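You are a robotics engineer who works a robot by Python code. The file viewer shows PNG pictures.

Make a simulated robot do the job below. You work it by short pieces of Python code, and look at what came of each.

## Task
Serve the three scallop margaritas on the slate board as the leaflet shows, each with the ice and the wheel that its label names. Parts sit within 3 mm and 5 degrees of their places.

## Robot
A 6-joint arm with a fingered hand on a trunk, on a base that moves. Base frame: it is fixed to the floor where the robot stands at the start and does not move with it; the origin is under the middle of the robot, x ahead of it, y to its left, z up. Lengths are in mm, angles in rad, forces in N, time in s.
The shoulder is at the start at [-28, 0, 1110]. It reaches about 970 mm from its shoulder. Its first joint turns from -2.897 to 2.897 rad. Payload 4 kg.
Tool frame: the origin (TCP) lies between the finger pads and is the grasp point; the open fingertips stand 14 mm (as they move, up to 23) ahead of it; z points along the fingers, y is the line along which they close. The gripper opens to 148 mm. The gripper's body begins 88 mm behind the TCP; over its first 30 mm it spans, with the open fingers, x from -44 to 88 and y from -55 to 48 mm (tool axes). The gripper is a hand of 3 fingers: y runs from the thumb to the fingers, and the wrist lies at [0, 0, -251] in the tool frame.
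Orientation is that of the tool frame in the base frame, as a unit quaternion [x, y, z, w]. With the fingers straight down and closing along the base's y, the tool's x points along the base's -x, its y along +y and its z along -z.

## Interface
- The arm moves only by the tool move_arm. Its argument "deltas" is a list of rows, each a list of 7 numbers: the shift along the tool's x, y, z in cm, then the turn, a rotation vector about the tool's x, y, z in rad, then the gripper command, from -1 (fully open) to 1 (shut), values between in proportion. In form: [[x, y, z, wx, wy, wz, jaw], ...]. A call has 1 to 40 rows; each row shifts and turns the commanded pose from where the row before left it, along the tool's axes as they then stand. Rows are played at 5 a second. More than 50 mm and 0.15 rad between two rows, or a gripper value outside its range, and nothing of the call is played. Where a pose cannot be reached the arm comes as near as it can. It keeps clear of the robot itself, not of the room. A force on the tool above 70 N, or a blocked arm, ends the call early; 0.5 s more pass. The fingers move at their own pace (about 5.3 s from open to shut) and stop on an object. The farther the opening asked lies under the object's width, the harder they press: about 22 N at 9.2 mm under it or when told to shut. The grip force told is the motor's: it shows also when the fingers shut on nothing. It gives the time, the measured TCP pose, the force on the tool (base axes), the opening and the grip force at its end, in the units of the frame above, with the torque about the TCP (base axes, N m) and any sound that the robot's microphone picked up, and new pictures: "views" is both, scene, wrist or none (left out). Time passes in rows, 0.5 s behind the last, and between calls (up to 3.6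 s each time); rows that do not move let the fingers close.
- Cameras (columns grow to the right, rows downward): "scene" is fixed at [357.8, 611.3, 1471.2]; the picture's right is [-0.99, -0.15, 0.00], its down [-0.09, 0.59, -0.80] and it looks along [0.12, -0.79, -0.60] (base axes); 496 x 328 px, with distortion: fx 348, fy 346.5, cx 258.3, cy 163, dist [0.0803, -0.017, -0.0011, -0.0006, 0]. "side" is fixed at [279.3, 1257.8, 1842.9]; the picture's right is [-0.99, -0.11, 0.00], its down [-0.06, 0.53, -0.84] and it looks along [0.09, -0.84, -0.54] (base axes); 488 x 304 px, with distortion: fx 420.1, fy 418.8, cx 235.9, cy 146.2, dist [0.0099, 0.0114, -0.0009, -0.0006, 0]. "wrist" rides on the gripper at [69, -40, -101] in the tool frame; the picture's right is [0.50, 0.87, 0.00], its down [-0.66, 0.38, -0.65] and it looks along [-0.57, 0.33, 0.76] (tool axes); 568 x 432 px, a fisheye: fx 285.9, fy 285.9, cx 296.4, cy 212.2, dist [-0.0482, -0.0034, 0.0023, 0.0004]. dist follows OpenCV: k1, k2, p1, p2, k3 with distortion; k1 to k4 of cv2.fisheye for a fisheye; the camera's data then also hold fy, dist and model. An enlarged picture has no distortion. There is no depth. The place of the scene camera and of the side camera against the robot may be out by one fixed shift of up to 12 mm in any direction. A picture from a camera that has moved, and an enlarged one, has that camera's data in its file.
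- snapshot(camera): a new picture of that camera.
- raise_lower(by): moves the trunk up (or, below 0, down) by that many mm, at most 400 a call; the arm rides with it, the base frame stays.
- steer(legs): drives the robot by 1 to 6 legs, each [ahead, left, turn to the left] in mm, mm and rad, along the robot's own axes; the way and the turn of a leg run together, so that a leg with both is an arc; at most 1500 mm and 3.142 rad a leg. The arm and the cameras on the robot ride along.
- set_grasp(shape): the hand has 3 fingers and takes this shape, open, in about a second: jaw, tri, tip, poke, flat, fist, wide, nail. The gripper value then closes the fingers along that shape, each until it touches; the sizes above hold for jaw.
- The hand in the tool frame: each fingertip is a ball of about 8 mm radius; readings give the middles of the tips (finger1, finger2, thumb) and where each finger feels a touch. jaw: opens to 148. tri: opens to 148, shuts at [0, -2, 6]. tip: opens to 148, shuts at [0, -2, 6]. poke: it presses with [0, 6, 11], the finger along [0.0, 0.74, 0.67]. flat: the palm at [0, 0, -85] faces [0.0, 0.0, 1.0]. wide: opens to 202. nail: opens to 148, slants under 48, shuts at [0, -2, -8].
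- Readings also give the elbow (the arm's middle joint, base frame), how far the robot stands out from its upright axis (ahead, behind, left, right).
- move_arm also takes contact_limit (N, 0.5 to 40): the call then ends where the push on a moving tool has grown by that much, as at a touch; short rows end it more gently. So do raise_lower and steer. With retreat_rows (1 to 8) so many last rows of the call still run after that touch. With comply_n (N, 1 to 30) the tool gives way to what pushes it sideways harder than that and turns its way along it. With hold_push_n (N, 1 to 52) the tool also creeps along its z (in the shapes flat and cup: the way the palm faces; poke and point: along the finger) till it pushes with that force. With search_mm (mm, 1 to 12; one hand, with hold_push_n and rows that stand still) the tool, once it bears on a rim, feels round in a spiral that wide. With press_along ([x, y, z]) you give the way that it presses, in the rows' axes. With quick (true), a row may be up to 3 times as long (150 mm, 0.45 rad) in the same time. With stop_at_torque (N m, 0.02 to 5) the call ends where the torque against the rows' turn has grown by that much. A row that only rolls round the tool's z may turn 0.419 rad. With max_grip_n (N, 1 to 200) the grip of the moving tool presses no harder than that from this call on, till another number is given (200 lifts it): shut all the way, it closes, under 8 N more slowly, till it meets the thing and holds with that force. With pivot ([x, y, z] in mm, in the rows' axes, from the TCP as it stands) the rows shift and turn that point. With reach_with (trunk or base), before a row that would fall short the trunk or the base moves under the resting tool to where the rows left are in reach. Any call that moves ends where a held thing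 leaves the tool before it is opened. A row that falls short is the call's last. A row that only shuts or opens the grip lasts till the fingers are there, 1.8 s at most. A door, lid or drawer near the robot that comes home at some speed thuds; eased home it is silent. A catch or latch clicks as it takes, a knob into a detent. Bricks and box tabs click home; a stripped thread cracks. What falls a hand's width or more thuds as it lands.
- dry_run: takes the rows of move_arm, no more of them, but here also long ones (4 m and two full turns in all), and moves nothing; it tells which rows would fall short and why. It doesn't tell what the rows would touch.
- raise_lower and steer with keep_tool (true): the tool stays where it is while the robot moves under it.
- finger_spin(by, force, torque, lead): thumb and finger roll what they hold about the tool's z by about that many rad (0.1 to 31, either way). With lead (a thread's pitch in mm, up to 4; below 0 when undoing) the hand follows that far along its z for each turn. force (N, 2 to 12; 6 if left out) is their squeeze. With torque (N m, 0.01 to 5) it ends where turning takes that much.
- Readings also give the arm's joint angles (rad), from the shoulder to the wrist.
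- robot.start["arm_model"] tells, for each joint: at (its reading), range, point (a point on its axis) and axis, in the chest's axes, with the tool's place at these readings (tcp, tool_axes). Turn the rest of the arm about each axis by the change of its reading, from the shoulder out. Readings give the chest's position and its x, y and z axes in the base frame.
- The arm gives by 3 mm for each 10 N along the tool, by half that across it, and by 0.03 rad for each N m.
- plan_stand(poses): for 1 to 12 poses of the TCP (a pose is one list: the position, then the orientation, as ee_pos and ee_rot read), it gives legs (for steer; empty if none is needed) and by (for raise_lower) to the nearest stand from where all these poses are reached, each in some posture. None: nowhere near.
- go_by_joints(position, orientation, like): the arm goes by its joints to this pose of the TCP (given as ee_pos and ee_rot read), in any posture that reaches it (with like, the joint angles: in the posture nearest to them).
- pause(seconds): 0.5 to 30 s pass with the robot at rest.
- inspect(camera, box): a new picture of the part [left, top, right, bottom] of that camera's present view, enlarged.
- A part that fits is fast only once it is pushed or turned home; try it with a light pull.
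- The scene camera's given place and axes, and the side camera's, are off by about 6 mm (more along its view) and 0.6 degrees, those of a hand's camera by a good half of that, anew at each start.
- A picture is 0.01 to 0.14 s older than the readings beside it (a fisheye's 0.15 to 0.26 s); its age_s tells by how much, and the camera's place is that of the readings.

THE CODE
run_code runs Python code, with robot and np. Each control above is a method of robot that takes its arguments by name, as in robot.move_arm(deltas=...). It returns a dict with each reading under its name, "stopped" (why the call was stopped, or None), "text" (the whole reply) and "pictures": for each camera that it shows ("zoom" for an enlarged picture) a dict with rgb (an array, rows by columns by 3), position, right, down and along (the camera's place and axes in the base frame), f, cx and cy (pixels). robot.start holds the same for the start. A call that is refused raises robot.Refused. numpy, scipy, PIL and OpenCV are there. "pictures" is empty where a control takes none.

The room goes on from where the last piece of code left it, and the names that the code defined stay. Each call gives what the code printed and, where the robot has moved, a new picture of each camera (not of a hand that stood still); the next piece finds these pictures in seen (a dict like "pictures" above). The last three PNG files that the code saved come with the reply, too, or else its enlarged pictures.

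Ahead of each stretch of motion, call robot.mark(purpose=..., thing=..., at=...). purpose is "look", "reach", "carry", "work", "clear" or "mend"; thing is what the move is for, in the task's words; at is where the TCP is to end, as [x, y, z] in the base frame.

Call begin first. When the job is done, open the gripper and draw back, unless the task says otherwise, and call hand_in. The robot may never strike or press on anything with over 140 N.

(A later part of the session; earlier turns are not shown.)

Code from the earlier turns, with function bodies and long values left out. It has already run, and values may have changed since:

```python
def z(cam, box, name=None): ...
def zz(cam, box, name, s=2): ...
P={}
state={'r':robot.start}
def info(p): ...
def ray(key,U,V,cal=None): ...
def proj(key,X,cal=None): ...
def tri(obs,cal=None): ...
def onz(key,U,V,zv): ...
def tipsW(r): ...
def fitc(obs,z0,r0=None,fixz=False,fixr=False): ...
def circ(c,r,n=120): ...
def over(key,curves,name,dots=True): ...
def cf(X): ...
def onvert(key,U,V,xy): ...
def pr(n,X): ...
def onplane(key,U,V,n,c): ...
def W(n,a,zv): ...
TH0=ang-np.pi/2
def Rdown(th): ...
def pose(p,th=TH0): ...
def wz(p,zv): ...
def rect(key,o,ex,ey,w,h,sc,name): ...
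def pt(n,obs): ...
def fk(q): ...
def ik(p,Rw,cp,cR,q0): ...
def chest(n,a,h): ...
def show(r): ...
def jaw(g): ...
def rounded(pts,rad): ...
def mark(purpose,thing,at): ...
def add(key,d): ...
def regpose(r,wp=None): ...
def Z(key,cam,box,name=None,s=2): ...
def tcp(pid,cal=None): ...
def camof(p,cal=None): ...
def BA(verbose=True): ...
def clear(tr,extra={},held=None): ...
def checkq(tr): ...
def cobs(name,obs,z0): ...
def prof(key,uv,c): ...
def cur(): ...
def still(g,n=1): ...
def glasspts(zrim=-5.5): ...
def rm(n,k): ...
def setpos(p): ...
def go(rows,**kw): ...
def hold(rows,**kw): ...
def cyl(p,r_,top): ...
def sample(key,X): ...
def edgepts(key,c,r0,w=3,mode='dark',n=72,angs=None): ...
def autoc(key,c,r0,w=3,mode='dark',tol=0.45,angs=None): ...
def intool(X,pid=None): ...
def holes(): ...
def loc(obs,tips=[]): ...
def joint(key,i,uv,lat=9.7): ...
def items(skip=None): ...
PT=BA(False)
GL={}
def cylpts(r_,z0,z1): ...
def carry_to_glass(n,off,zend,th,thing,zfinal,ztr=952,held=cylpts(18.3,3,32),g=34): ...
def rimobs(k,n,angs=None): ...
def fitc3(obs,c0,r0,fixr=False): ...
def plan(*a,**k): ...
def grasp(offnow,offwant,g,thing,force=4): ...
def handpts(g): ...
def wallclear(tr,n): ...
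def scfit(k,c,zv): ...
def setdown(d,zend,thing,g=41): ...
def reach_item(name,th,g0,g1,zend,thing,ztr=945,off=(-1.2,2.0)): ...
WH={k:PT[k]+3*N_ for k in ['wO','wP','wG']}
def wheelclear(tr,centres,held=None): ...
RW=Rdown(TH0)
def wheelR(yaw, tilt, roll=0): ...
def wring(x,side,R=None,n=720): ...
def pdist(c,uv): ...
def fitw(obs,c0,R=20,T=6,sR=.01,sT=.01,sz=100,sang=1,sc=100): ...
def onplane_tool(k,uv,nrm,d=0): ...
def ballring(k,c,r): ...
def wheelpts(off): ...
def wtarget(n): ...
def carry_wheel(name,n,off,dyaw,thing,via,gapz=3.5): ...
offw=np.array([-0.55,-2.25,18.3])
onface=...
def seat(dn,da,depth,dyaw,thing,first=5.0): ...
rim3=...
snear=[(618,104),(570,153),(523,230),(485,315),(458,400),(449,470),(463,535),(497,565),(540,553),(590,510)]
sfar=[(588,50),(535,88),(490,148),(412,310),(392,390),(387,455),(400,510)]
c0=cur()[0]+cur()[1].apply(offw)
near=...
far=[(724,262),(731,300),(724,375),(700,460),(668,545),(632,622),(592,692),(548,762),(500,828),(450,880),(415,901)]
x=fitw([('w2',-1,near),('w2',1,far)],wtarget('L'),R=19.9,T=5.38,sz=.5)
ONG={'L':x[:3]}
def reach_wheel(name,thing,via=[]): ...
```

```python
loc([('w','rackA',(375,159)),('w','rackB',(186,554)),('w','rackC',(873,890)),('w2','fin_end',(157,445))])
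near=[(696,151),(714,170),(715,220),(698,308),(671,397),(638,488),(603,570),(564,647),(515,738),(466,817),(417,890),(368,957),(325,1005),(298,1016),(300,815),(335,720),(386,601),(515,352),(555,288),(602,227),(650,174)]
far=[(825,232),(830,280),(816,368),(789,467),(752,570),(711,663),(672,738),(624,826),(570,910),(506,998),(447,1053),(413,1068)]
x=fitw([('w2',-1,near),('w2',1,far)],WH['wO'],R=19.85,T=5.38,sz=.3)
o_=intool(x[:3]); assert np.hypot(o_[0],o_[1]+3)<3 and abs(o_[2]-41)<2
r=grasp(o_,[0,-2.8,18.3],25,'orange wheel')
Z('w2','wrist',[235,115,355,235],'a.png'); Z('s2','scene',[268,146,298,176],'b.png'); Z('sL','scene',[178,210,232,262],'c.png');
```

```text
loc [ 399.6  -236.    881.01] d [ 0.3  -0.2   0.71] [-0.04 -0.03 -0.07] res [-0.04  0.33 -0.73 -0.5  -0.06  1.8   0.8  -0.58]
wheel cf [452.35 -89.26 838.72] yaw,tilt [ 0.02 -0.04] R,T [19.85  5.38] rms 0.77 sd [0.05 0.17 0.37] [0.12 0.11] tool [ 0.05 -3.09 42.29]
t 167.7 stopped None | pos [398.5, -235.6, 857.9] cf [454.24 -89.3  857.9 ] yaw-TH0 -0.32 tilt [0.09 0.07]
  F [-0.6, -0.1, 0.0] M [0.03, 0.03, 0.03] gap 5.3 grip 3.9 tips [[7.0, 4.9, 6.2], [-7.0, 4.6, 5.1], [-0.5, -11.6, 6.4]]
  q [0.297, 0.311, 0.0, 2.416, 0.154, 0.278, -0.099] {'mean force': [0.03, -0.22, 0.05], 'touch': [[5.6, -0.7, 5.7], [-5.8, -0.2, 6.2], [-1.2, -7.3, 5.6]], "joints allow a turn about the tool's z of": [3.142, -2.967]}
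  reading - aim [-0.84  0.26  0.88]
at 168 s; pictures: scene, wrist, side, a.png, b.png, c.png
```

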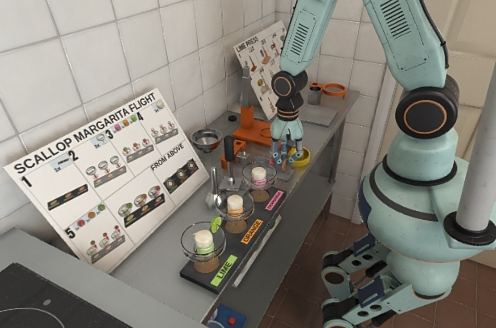

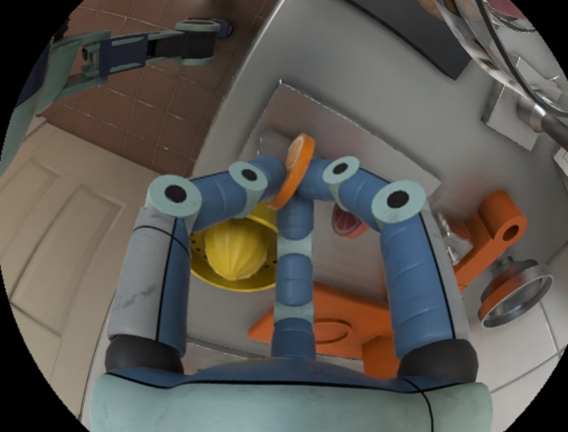

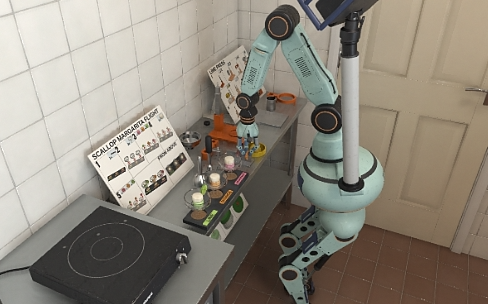

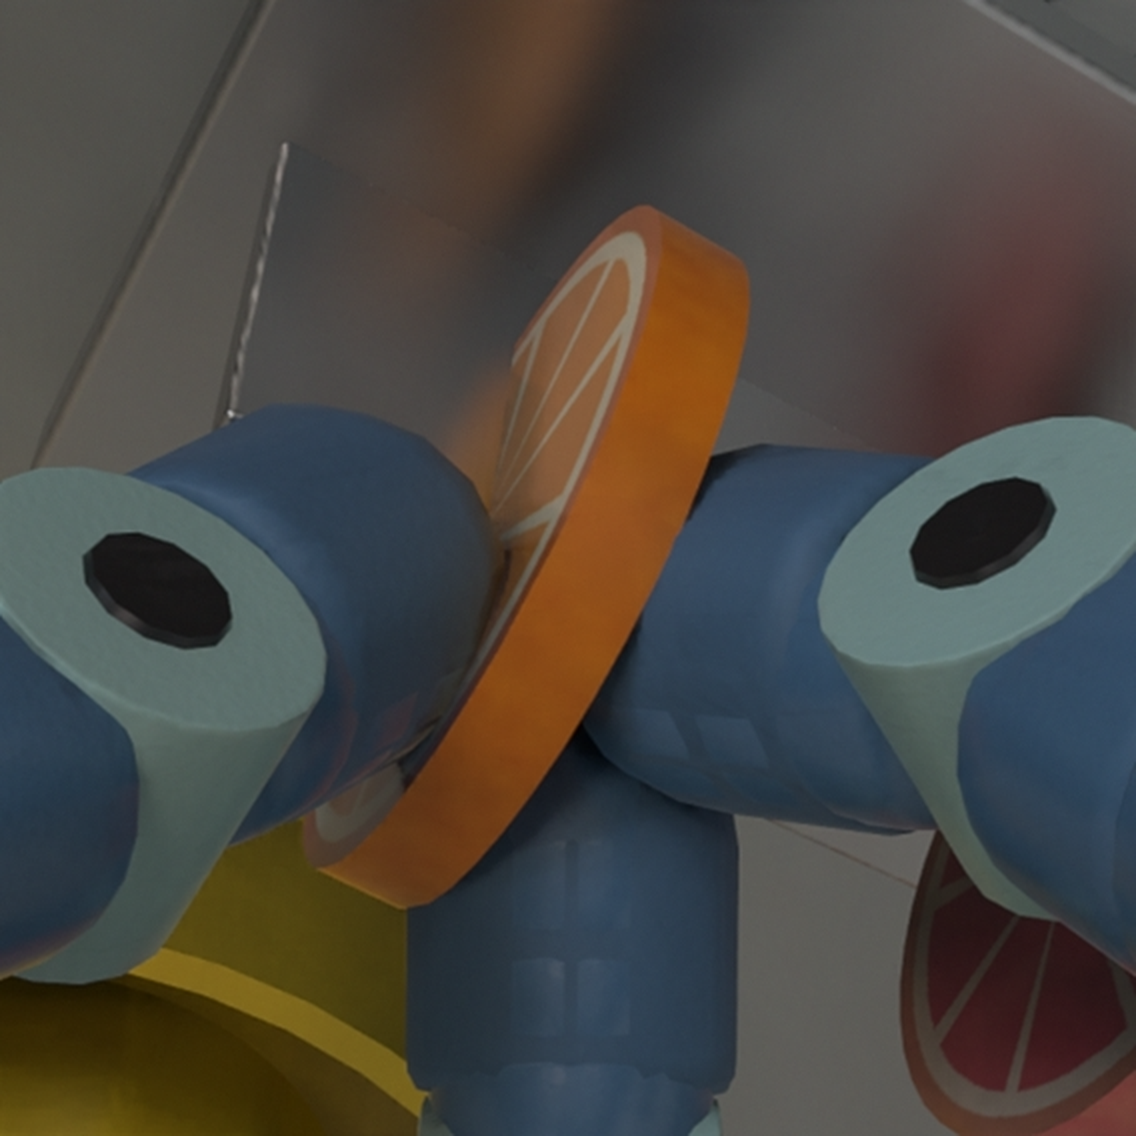

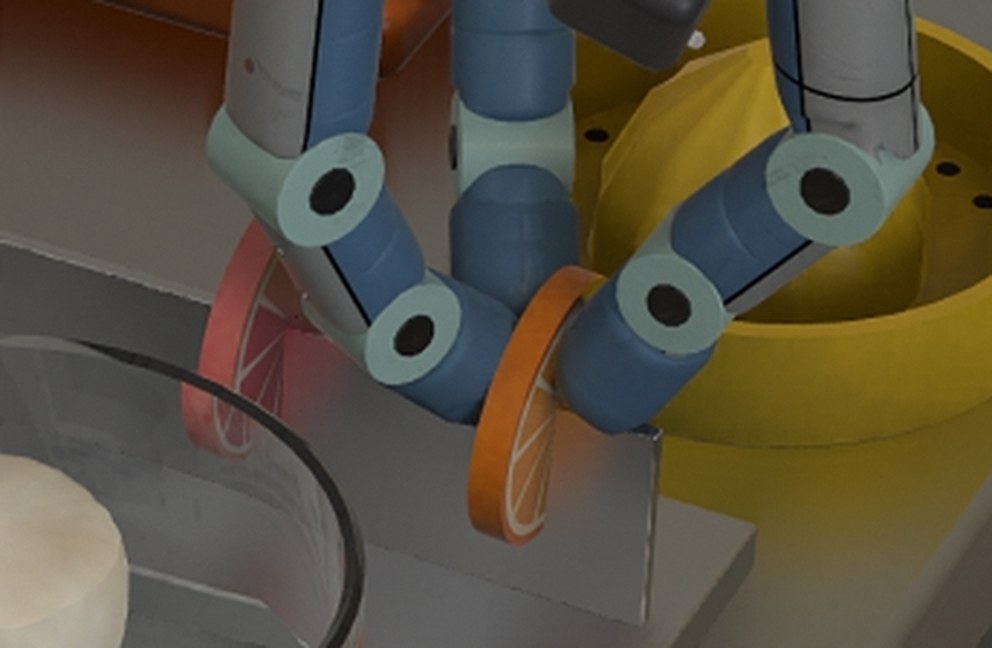

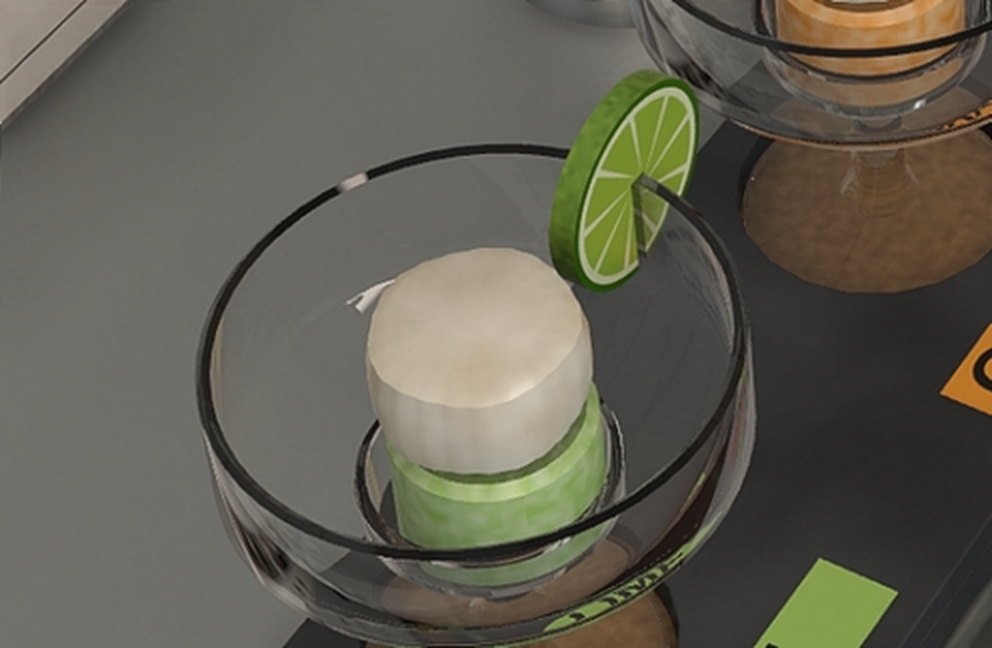

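```python
near=[(645,205),(660,220),(661,265),(646,340),(622,415),(594,484),(562,552),(523,622),(479,693),(434,763),(386,824),(346,860),(319,866),(303,843),(511,351),(553,285),(606,227)]
far=[(744,269),(750,305),(741,375),(715,460),(688,520),(606,686),(557,764),(508,828),(458,882),(418,906)]
x=fitw([('w2',-1,near),('w2',1,far)],cur()[0]+cur()[1].apply([0,-2.6,18]),R=19.85,T=5.38,sz=.5)
offw=intool(x[:3]); dy=float(np.clip(-np.degrees(x[3])-.3,-1.5,1.5)); print(dy)
assert abs(offw[2]-18)<2
rows,fin=carry_wheel('wO','O',offw+[0,-.3,0],dy,'orange wheel',[],gapz=4)
```

```text
wheel cf [452.92 -89.81 839.69] yaw,tilt [-0.82 -2.24] R,T [19.85  5.37] rms 1.24 sd [0.07 0.22 0.35] [0.22 0.17] tool [-0.59 -2.22 17.33]
0.5192232324083652
19 {'glassO': 13.0, 'glassG': 21.5, 'reamer': 34.7, 'lever': 66.7, 'ram': 75.3} {'wP': 19.1}
qmin [-0.28  0.03  0.    2.09 -0.07  0.3  -0.1 ] qmax [0.3  0.3  0.   2.41 0.15 0.71 0.65] maxstep [0.09 0.05 0.   0.04 0.02 0.07 0.1 ]
[455.12 -89.26 862.32]
[455.12 -89.26 870.46]
[455.12 -89.26 881.42]
[455.12 -89.26 895.22]
[455.12 -89.26 911.85]
[455.15 -88.75 931.28]
[455.74 -79.62 951.13]
[457.19 -57.3  961.61]
[459.   -29.47 963.07]
[460.94   0.54 963.61]
[462.75  28.43 964.11]
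[464.37  53.49 964.56]
[465.81  75.73 964.96]
[467.07  95.15 965.31]
[468.15 111.74 965.61]
[469.02 125.17 963.4 ]
[469.47 132.15 955.3 ]
[469.56 133.58 947.33]
[469.57 133.63 942.03]
at 168 s; pictures: none, as the robot has not moved
```

```python
mark('carry','orange wheel',fin); r=go(rows); WH.pop('wO')
Z('w2','wrist',[235,115,355,235],'c.png'); Z('w3','wrist',[200,0,430,200],'a.png'); Z('s2','scene',[231,173,253,195],'b.png');
```

```text
t 171.8 stopped None | pos [486.0, -28.8, 941.6] cf [467.81 134.84 941.6 ] yaw-TH0 0.09 tilt [-0.09 -0.07]
  F [0.3, 0.4, 0.1] M [0.02, 0.0, -0.03] gap 4.5 grip 4.1 tips [[7.0, 4.9, 6.2], [-7.5, 5.2, 5.6], [0.6, -12.6, 6.1]]
  q [-0.281, 0.243, 0.0, 2.098, -0.063, 0.661, 0.663] {'touch': [[4.9, 0.1, 7.6], [-4.9, -0.4, 6.4], [-0.6, -7.6, 5.6]], "joints allow a turn about the tool's z of": [2.269, -3.665]}
  reading - aim [-1.25  1.73 -0.43]
at 172 s; pictures: scene, wrist, side, c.png, a.png, b.png
```

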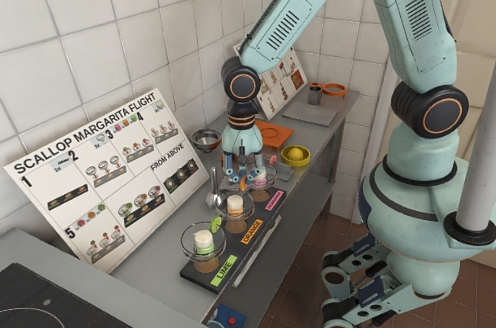

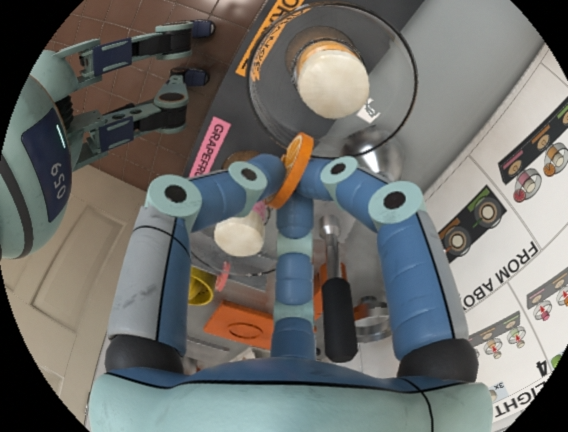

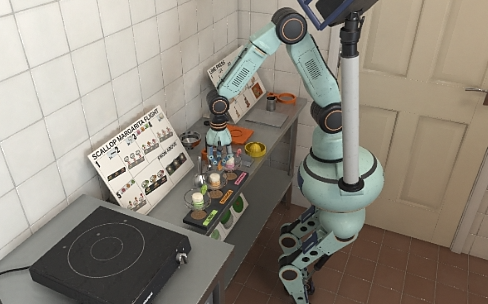

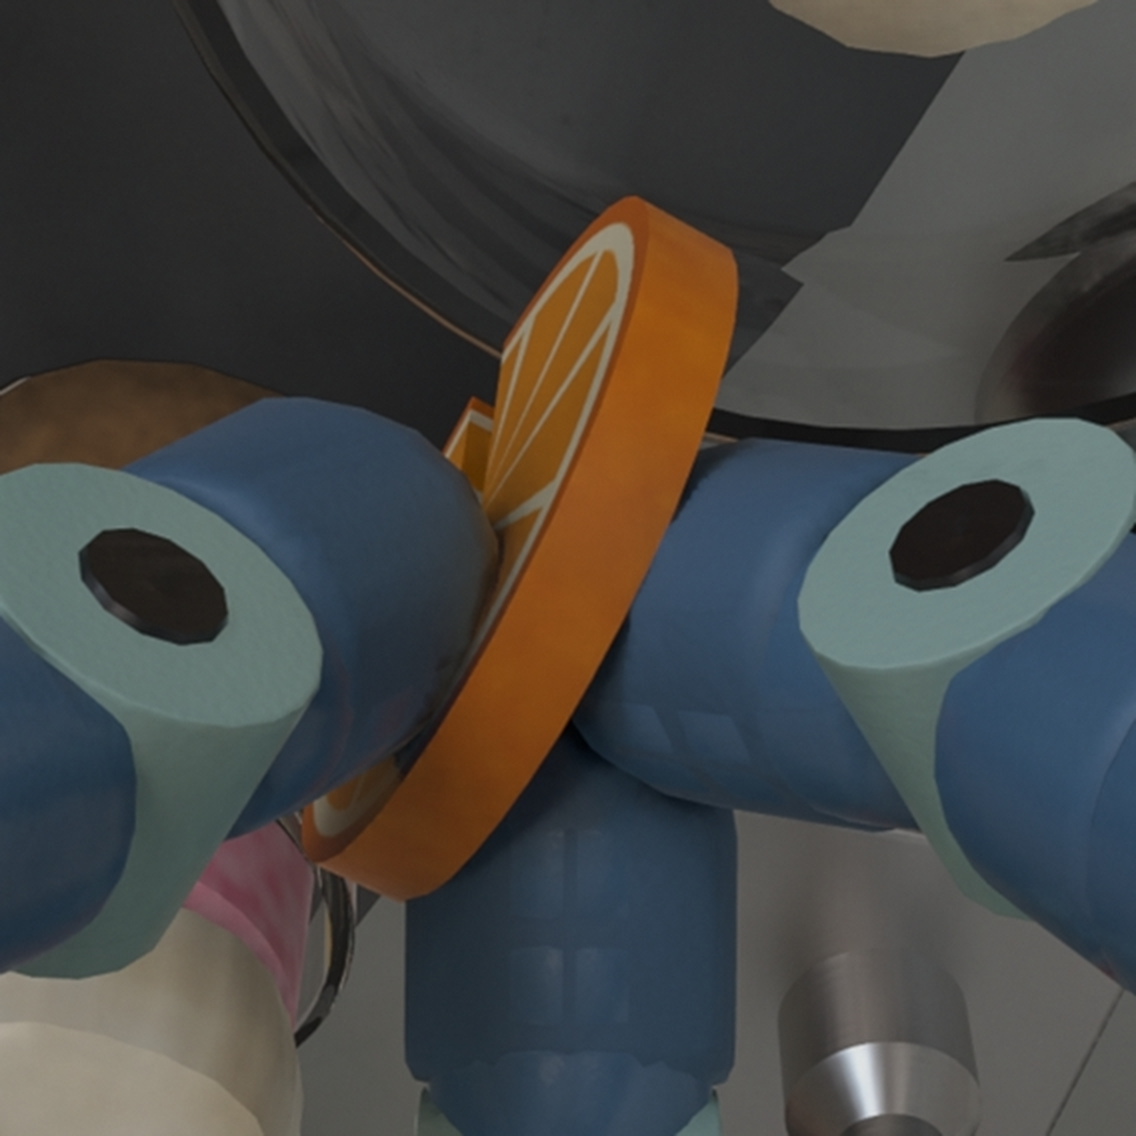

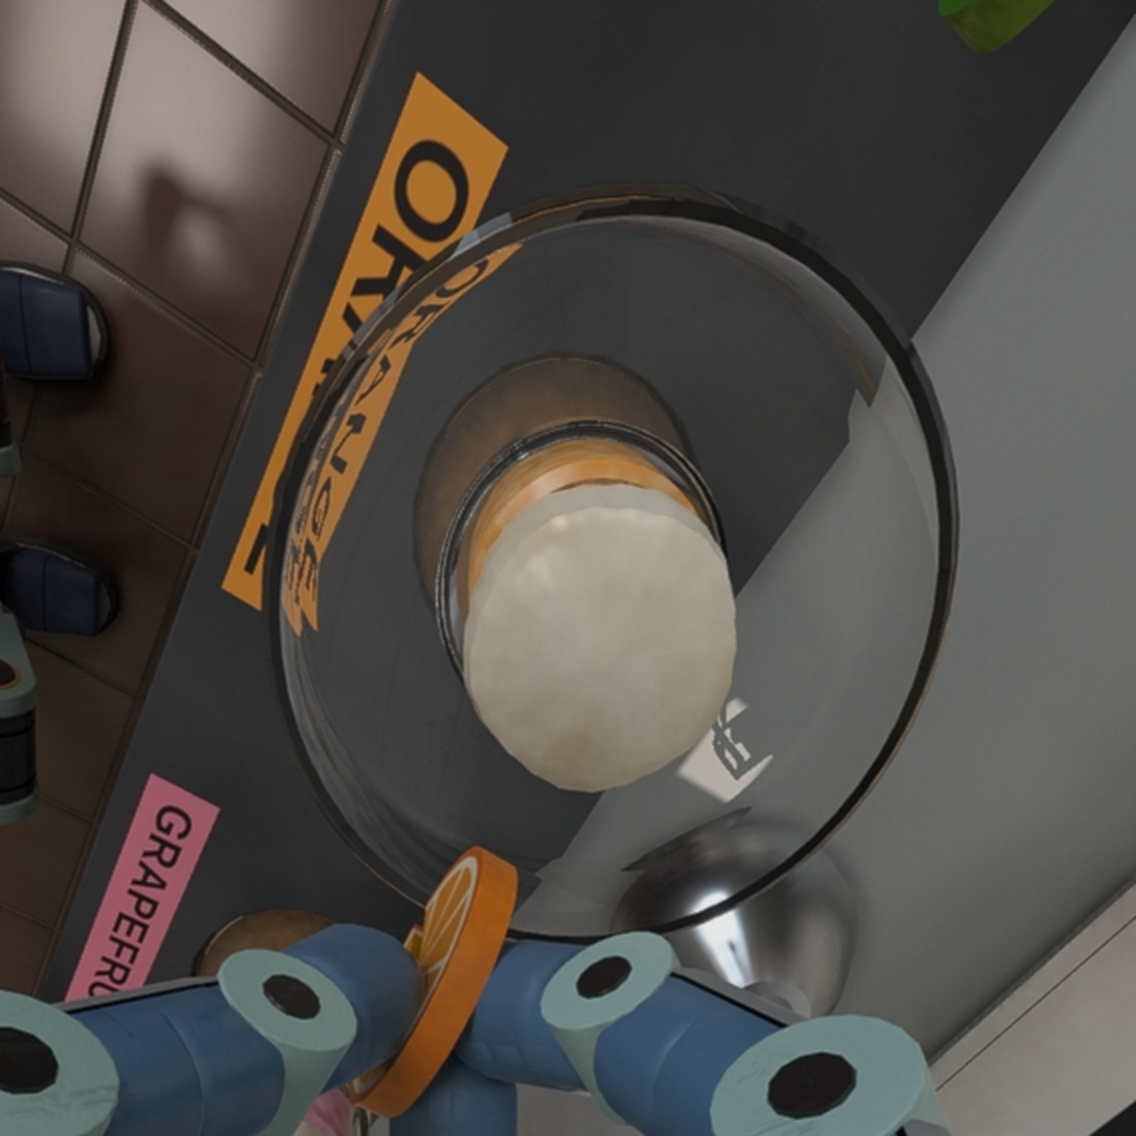

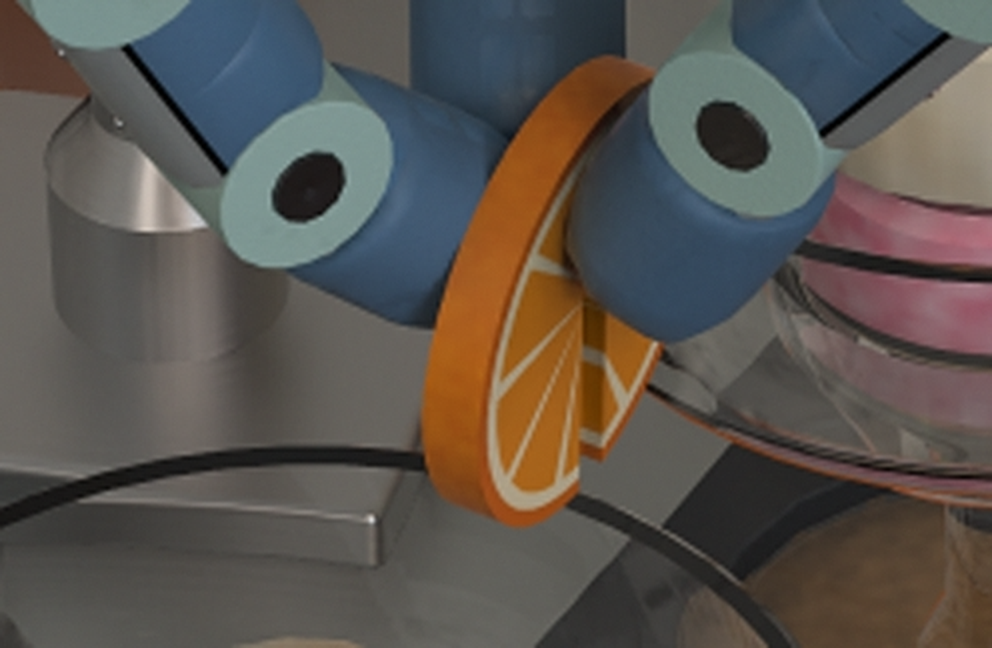

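```python
loc([('w3','O3',(418,71)),('w3','O4',(509,148)),('w3','O2',(222,586)),('w3','G3',(151,773)),('w3','G4',(221,808))]); print(cf(cur()[0]))
def rimr(k,l,n): return [round(float(np.linalg.norm(onz(k,*uv,900.58)[:2]-GL[n][:2])),2) for uv in l]
print('in',rimr('w2',[(218,0),(312,155),(430,274),(505,326),(720,409),(800,423),(880,429),(950,427)],'O'),'out',rimr('w2',[(182,0),(275,155),(340,228),(410,288),(490,344),(720,434)],'O'))
print('scene',rimr('s2',[(10,500),(10,522),(200,452),(200,470),(410,450),(410,469),(590,497),(583,515),(690,548),(680,564)],'O'))
rim3=[(665,206),(785,240),(873,320),(928,415),(948,520),(938,630),(902,730),(845,817),(772,880),(682,923),(405,886),(336,818),(288,710),(272,600),(290,485)]
print(fitc({'w3':rim3},900.58,45.25,fixz=True),fitc({'w3':rim3},900.58,45.25,fixr=True),GL['O'])
near=[(634,196),(647,210),(648,254),(633,332),(609,410),(583,477),(552,545),(514,616),(472,686),(430,755),(383,818),(345,854),(318,861),(302,838),(503,346),(543,279),(595,219)]
far=[(731,257),(737,293),(729,365),(704,449),(678,510),(598,676),(551,754),(503,819),(455,873),(415,898)]
snear=[(648,82),(610,110),(565,170),(522,255),(495,340),(483,425),(492,498),(520,526),(552,517),(580,491),(603,459),(635,408),(663,348)]
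sfar=[(597,58),(555,85),(508,145),(462,240),(434,330),(422,410),(430,475)]
c0=cur()[0]+cur()[1].apply(offw)
for o in ([('w2',-1,near),('w2',1,far)],[('s2',-1,snear),('s2',1,sfar)],[('w2',-1,near),('w2',1,far),('s2',-1,snear),('s2',1,sfar)]):
    x=fitw(o,c0,R=19.9,T=5.38,sz=.5 if len(o)==2 else 100)
    print('  slit w',onface('w2',(503,346),x),onface('w2',(472,396),x),'s',onface('s2',(580,491),x),onface('s2',(603,459),x),onface('s2',(583,305),x),onface('s2',(606,318),x))
print('target',cf(wtarget('O')))
```

```text
loc [486.2  -29.72 943.22] d [ 0.2  -0.92  1.62] [ 0.01  0.01 -0.01] res [ 0.08  0.27  0.33 -1.05  0.15  2.31  0.    0.11 -0.99 -0.46]
[468.3  134.04 943.22]
in [43.99, 44.33, 44.49, 44.51, 44.23, 44.22, 44.27, 44.28] out [45.92, 46.14, 46.14, 46.04, 46.08, 45.97]
scene [46.96, 44.46, 46.82, 44.47, 46.82, 44.37, 46.45, 44.18, 46.44, 44.42]
(array([500.07,  12.01, 900.58,  45.17]), 0.2) (array([500.12,  11.94, 900.31,  45.25]), 0.2) [499.75  12.35 900.58]
wheel cf [465.69 133.32 925.3 ] yaw,tilt [ 0.5  -1.85] R,T [19.9   5.37] rms 1.42 sd [0.06 0.22 0.36] [0.22 0.17] tool [-0.69 -2.59 17.93]
  slit w [  2.25  -2.69 -18.23] [ -1.7   -2.69 -18.34] s [  1.94  -2.69 -21.  ] [ -2.06  -2.69 -20.47] [ 1.75 -2.69 -0.65] [-2.28 -2.69 -5.04]
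wheel cf [464.32 135.29 925.84] yaw,tilt [ 1.1  -3.23] R,T [19.9   5.38] rms 0.5 sd [0.17 0.65 0.5 ] [0.56 0.33] tool [ 1.29 -3.96 17.39]
  slit w [  2.84  -2.69 -13.38] [ -1.1   -2.69 -13.74] s [  1.59  -2.69 -19.92] [ -2.46  -2.69 -19.44] [ 2.36 -2.69  1.29] [-1.95 -2.69 -3.36]
wheel cf [466.34 132.37 923.19] yaw,tilt [ 0.74 -1.76] R,T [19.9   5.38] rms 1.99 sd [0.1  0.25 0.39] [0.28 0.16] tool [-1.63 -1.94 20.04]
  slit w [  1.94  -2.69 -18.8 ] [ -2.14  -2.69 -19.  ] s [  1.94  -2.69 -19.83] [ -2.1   -2.69 -19.33] [ 1.69 -2.69  0.48] [-2.38 -2.69 -3.93]
target [467.06 133.02 898.4 ]
at 172 s; pictures: none, as the robot has not moved
```

```python
print({k:v for k,v in P['w3'].items() if k not in('rgb',)})
Z('w4','wrist',[200,0,430,200]); print(np.abs(P['w4']['rgb'].astype(int)-P['w3']['rgb']).mean())
import cv2
g1=cv2.cvtColor(P['w3']['rgb'],cv2.COLOR_RGB2GRAY); g2=cv2.cvtColor(P['w4']['rgb'],cv2.COLOR_RGB2GRAY)
pp=np.float32([[418,71],[509,148],[222,586],[151,773],[221,808]]).reshape(-1,1,2)/2
q,_,_=cv2.calcOpticalFlowPyrLK(g1,g2,pp,None); print((q-pp).reshape(-1,2)*2)
Z('d2','side',[208,151,230,173],'a.png'); Z('s','scene',[210,165,268,226],'b.png'); Z('w5','wrist',[120,0,460,340],'c.png')
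print(fitc({'s':autoc('s',GL['O'],45.35)},900.58,45.35,fixz=True))
for k in ['L1','L2','L3','L4','O1','O2','O3','O4','G1','G2','G3','G4']: print(k,cf(PT[k]),proj('s',PT[k])[0])
```

```text
{'position': array([ 471.3,   49.6, 1043.6]), 'right': array([ 0.98,  0.18, -0.  ]), 'down': array([ 0.14, -0.74,  0.65]), 'along': array([ 0.12, -0.64, -0.76]), 'f': 490.3, 'cx': 228.4, 'cy': 563.7, 'age_s': 0.187, 'cam': 'wrist', 's': 2, 'pid': 171.8}
8.770233047345103
[[-0.21 -0.82]
 [ 0.61 -0.11]
 [-0.57  0.23]
 [-0.32 -0.77]
 [ 0.7  -0.23]]
(array([499.86,  12.29, 900.58,  45.37]), 0.22)
L1 [428.87 264.64 819.38] [412.22 950.46]
L2 [411.83 264.36 819.39] [480.39 978.95]
L3 [411.47 348.7  819.34] [ 267.28 1280.75]
L4 [428.67 349.13 819.38] [ 194.24 1247.56]
O1 [429.2  135.25 819.35] [688.81 573.45]
O2 [412.59 135.01 819.41] [750.15 595.71]
O3 [412.02 219.91 819.34] [580.17 837.85]
O4 [428.95 220.22 819.34] [514.23 811.71]
G1 [429.76   6.36 819.33] [911.91 267.96]
G2 [412.89   6.07 819.42] [969.82 286.35]
G3 [412.42  90.69 819.31] [831.57 483.03]
G4 [429.12  91.1  819.35] [771.21 462.28]
at 172 s; pictures: a.png, b.png, c.png
```

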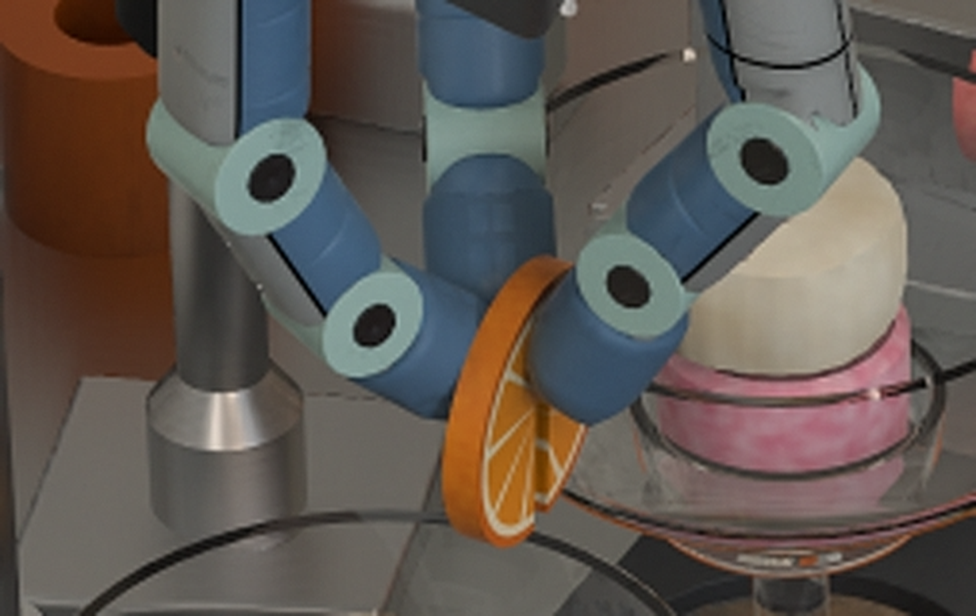

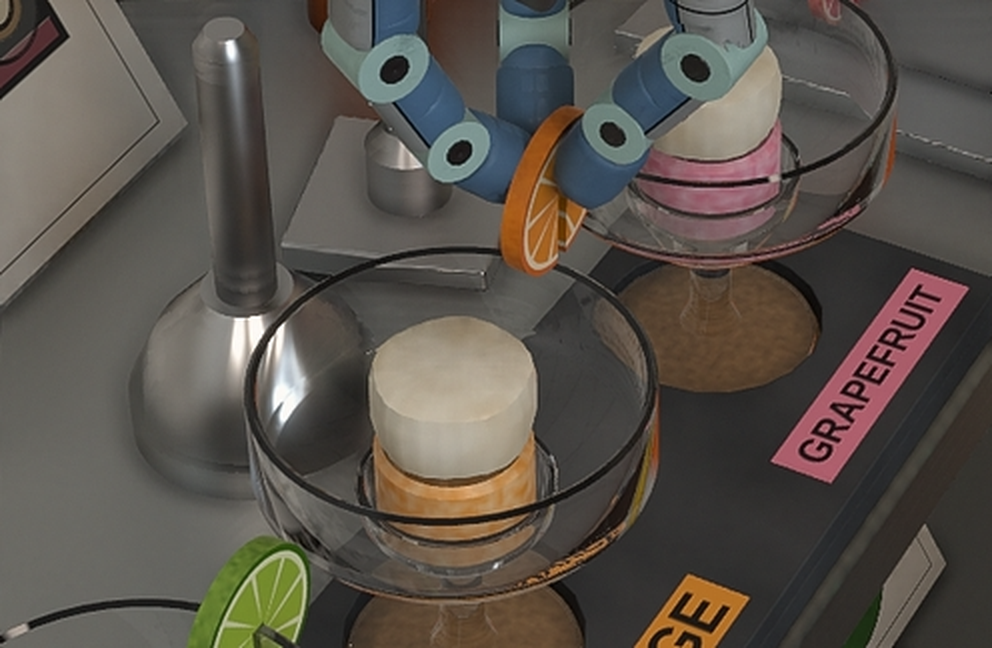

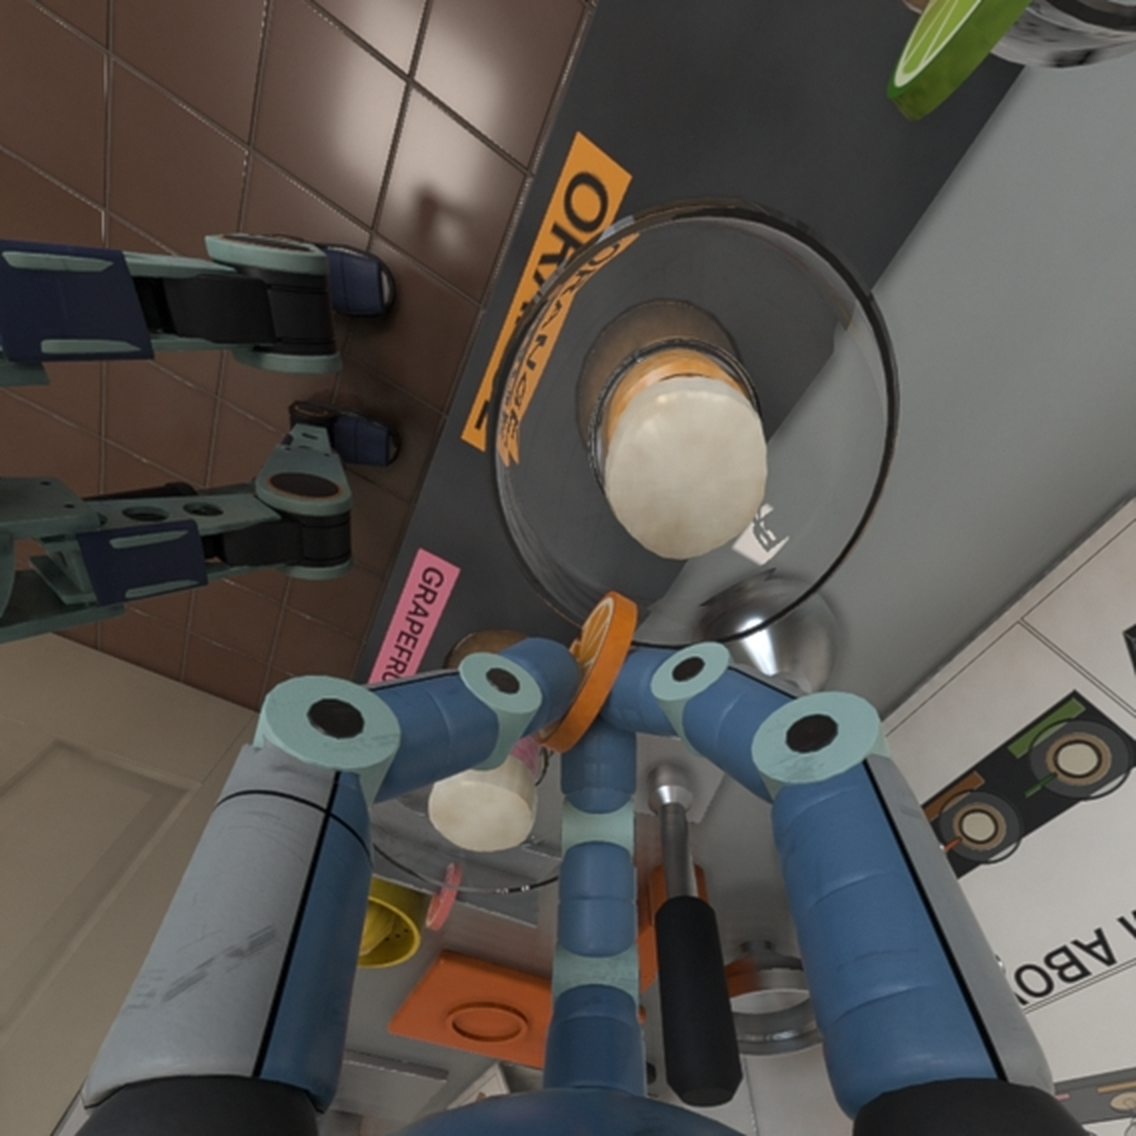

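```python
setpos(wz(cur()[0],941.0))
r=seat(1.6,-0.15,23.7,-0.2,'orange wheel')
Z('w2','wrist',[235,115,355,235],'c.png'); Z('w3','wrist',[190,0,445,200],'a.png'); Z('s2','scene',[231,179,253,201],'b.png');
```

```text
t 173.5 stopped stopped in row 6: the force on the tool changed by as much as was asked; the commanded pose now lies on the row's line, as far along as the tool got | pos [487.0, -29.4, 936.6] cf [468.95 134.6  936.6 ] yaw-TH0 0.09 tilt [-0.07  0.09]
  F [-1.0, -0.1, 0.1] M [-0.01, -0.01, -0.02] gap 5.6 grip 4.2 tips [[7.0, 5.5, 4.0], [-5.9, 5.3, 4.6], [0.0, -12.4, 5.3]]
  q [-0.276, 0.257, 0.0, 2.098, -0.063, 0.648, 0.658] {'touch': [[3.9, 2.7, 4.4], [-3.3, 2.2, 5.3], [0.8, -6.6, 6.0]], "joints allow a turn about the tool's z of": [2.269, -3.665], 'stopped in row 6': "the force on the tool changed by as much as was asked; the commanded pose now lies on the row's line, as far along as the tool got"}
  reading - aim [-0.66  0.99  0.  ]
at 174 s; pictures: scene, wrist, side, c.png, a.png, b.png
```

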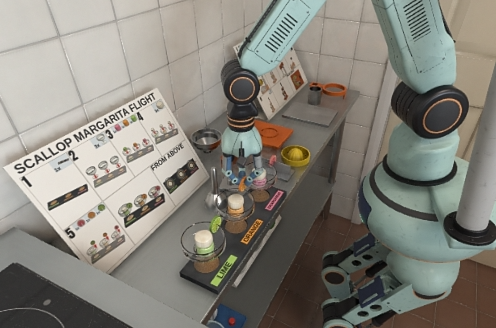

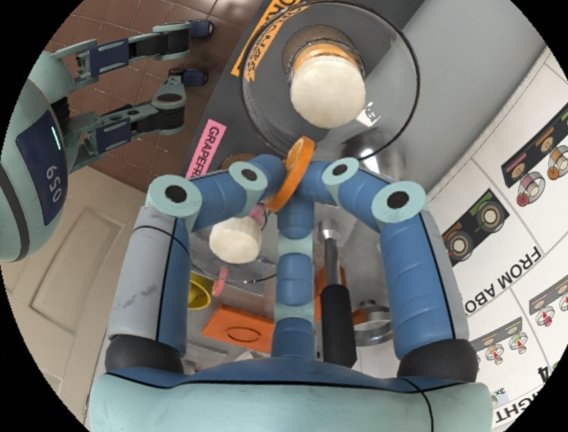

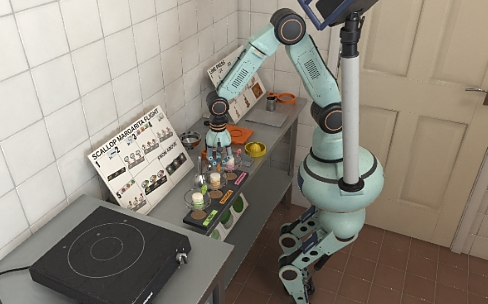

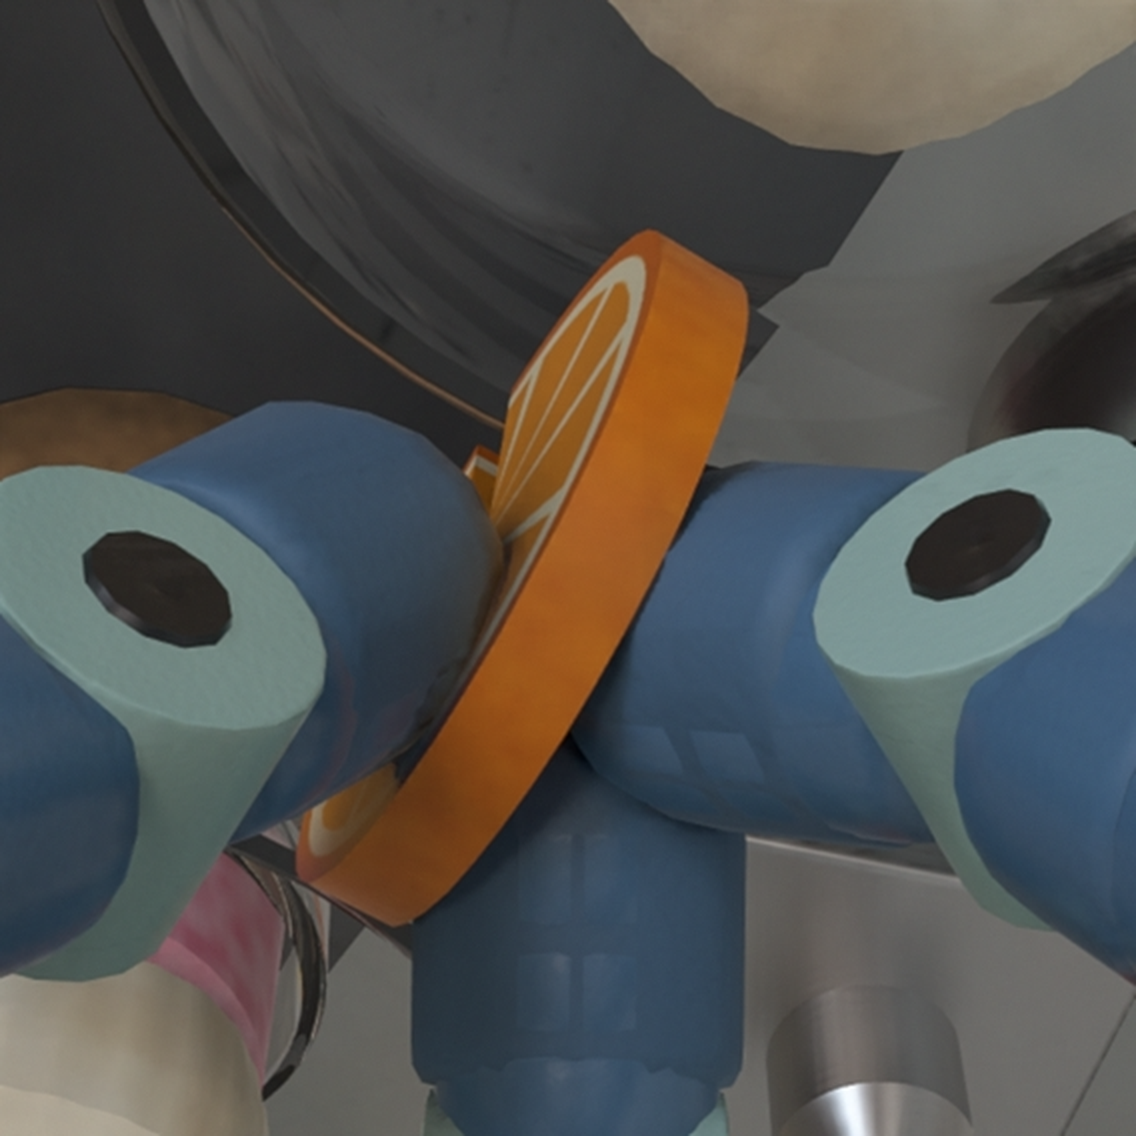

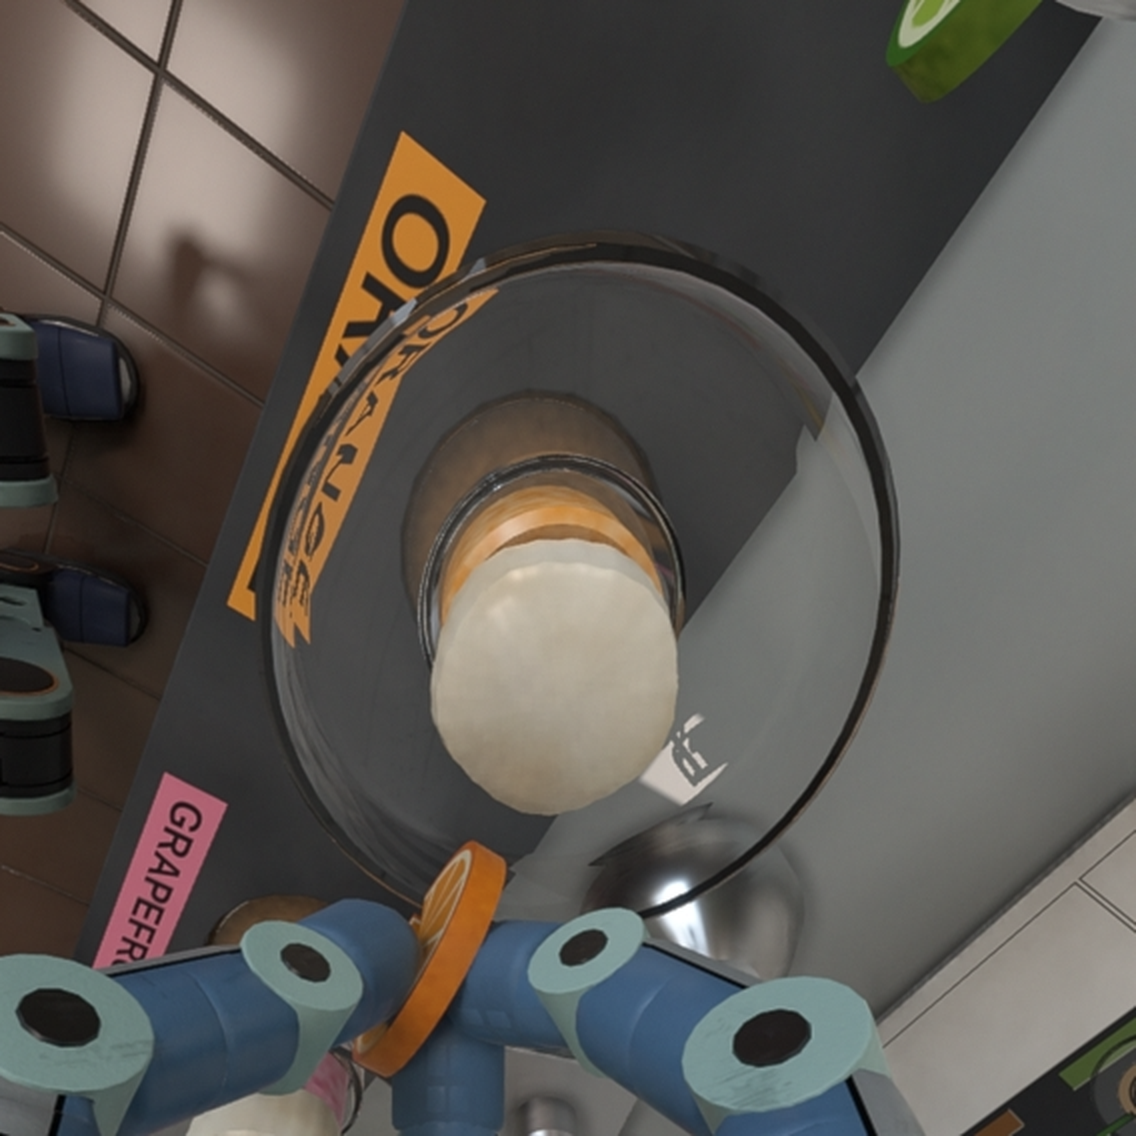

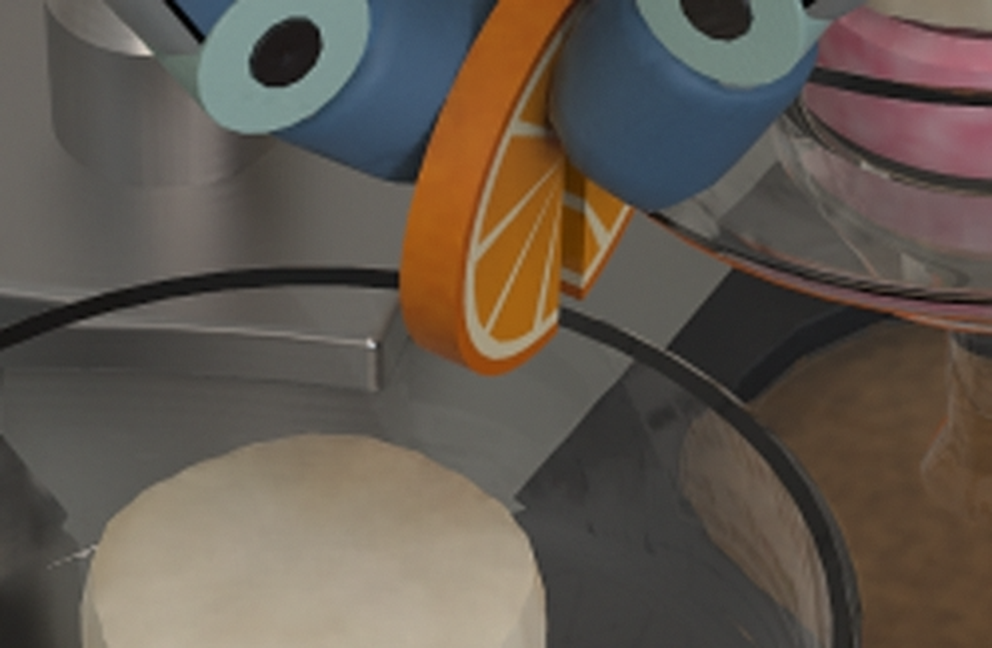

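```python
Z('s','scene',[205,176,262,228],'a.png'); Z('w3','wrist',[190,0,445,200],'b.png'); Z('w2','wrist',[235,115,355,235],'c.png'); Z('s2','scene',[231,179,253,201])
print(fitc({'s':autoc('s',GL['O'],45.35)},900.58,45.35,fixz=True),GL['O'])
print(state['r']['text'])
```

```text
(array([499.8 ,  11.77, 900.58,  45.32]), 0.22) [499.75  12.35 900.58]
t: 173.5
ee_pos: [487.0, -29.4, 936.6]
ee_rot: [0.816, 0.578, 0.0, -0.001]
contact_force: [-1.0, -0.1, 0.1]
moment: [-0.01, -0.01, -0.02]
finger_gap: 5.6
gripper_force: 4.2
shape: jaw
fingertips: [[7.0, 5.5, 4.0], [-5.9, 5.3, 4.6], [0.0, -12.4, 5.3]]
touch: [[3.9, 2.7, 4.4], [-3.3, 2.2, 5.3], [0.8, -6.6, 6.0]]
joint angles: [-0.276, 0.257, 0.0, 2.098, -0.063, 0.648, 0.658]
elbow: [260.8, -101.8, 1438.6]
joints allow a turn about the tool's z of: [2.269, -3.665]
trunk travel left (down, up): [-261.0, 56.0]
robot x, y, heading: [113.5, -140.6, 0.0]
stands out: [432.0, 287.0, 358.0, 260.0]
chest position: [54.2, -139.5, 1114.0]
chest axes: [[0.9893, -0.0025, -0.146], [0.0025, 1.0, 0.0], [0.146, -0.0004, 0.9893]]
stopped in row 6: the force on the tool changed by as much as was asked; the commanded pose now lies on the row's line, as far along as the tool got
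at 174 s; pictures: a.png, b.png, c.png
```

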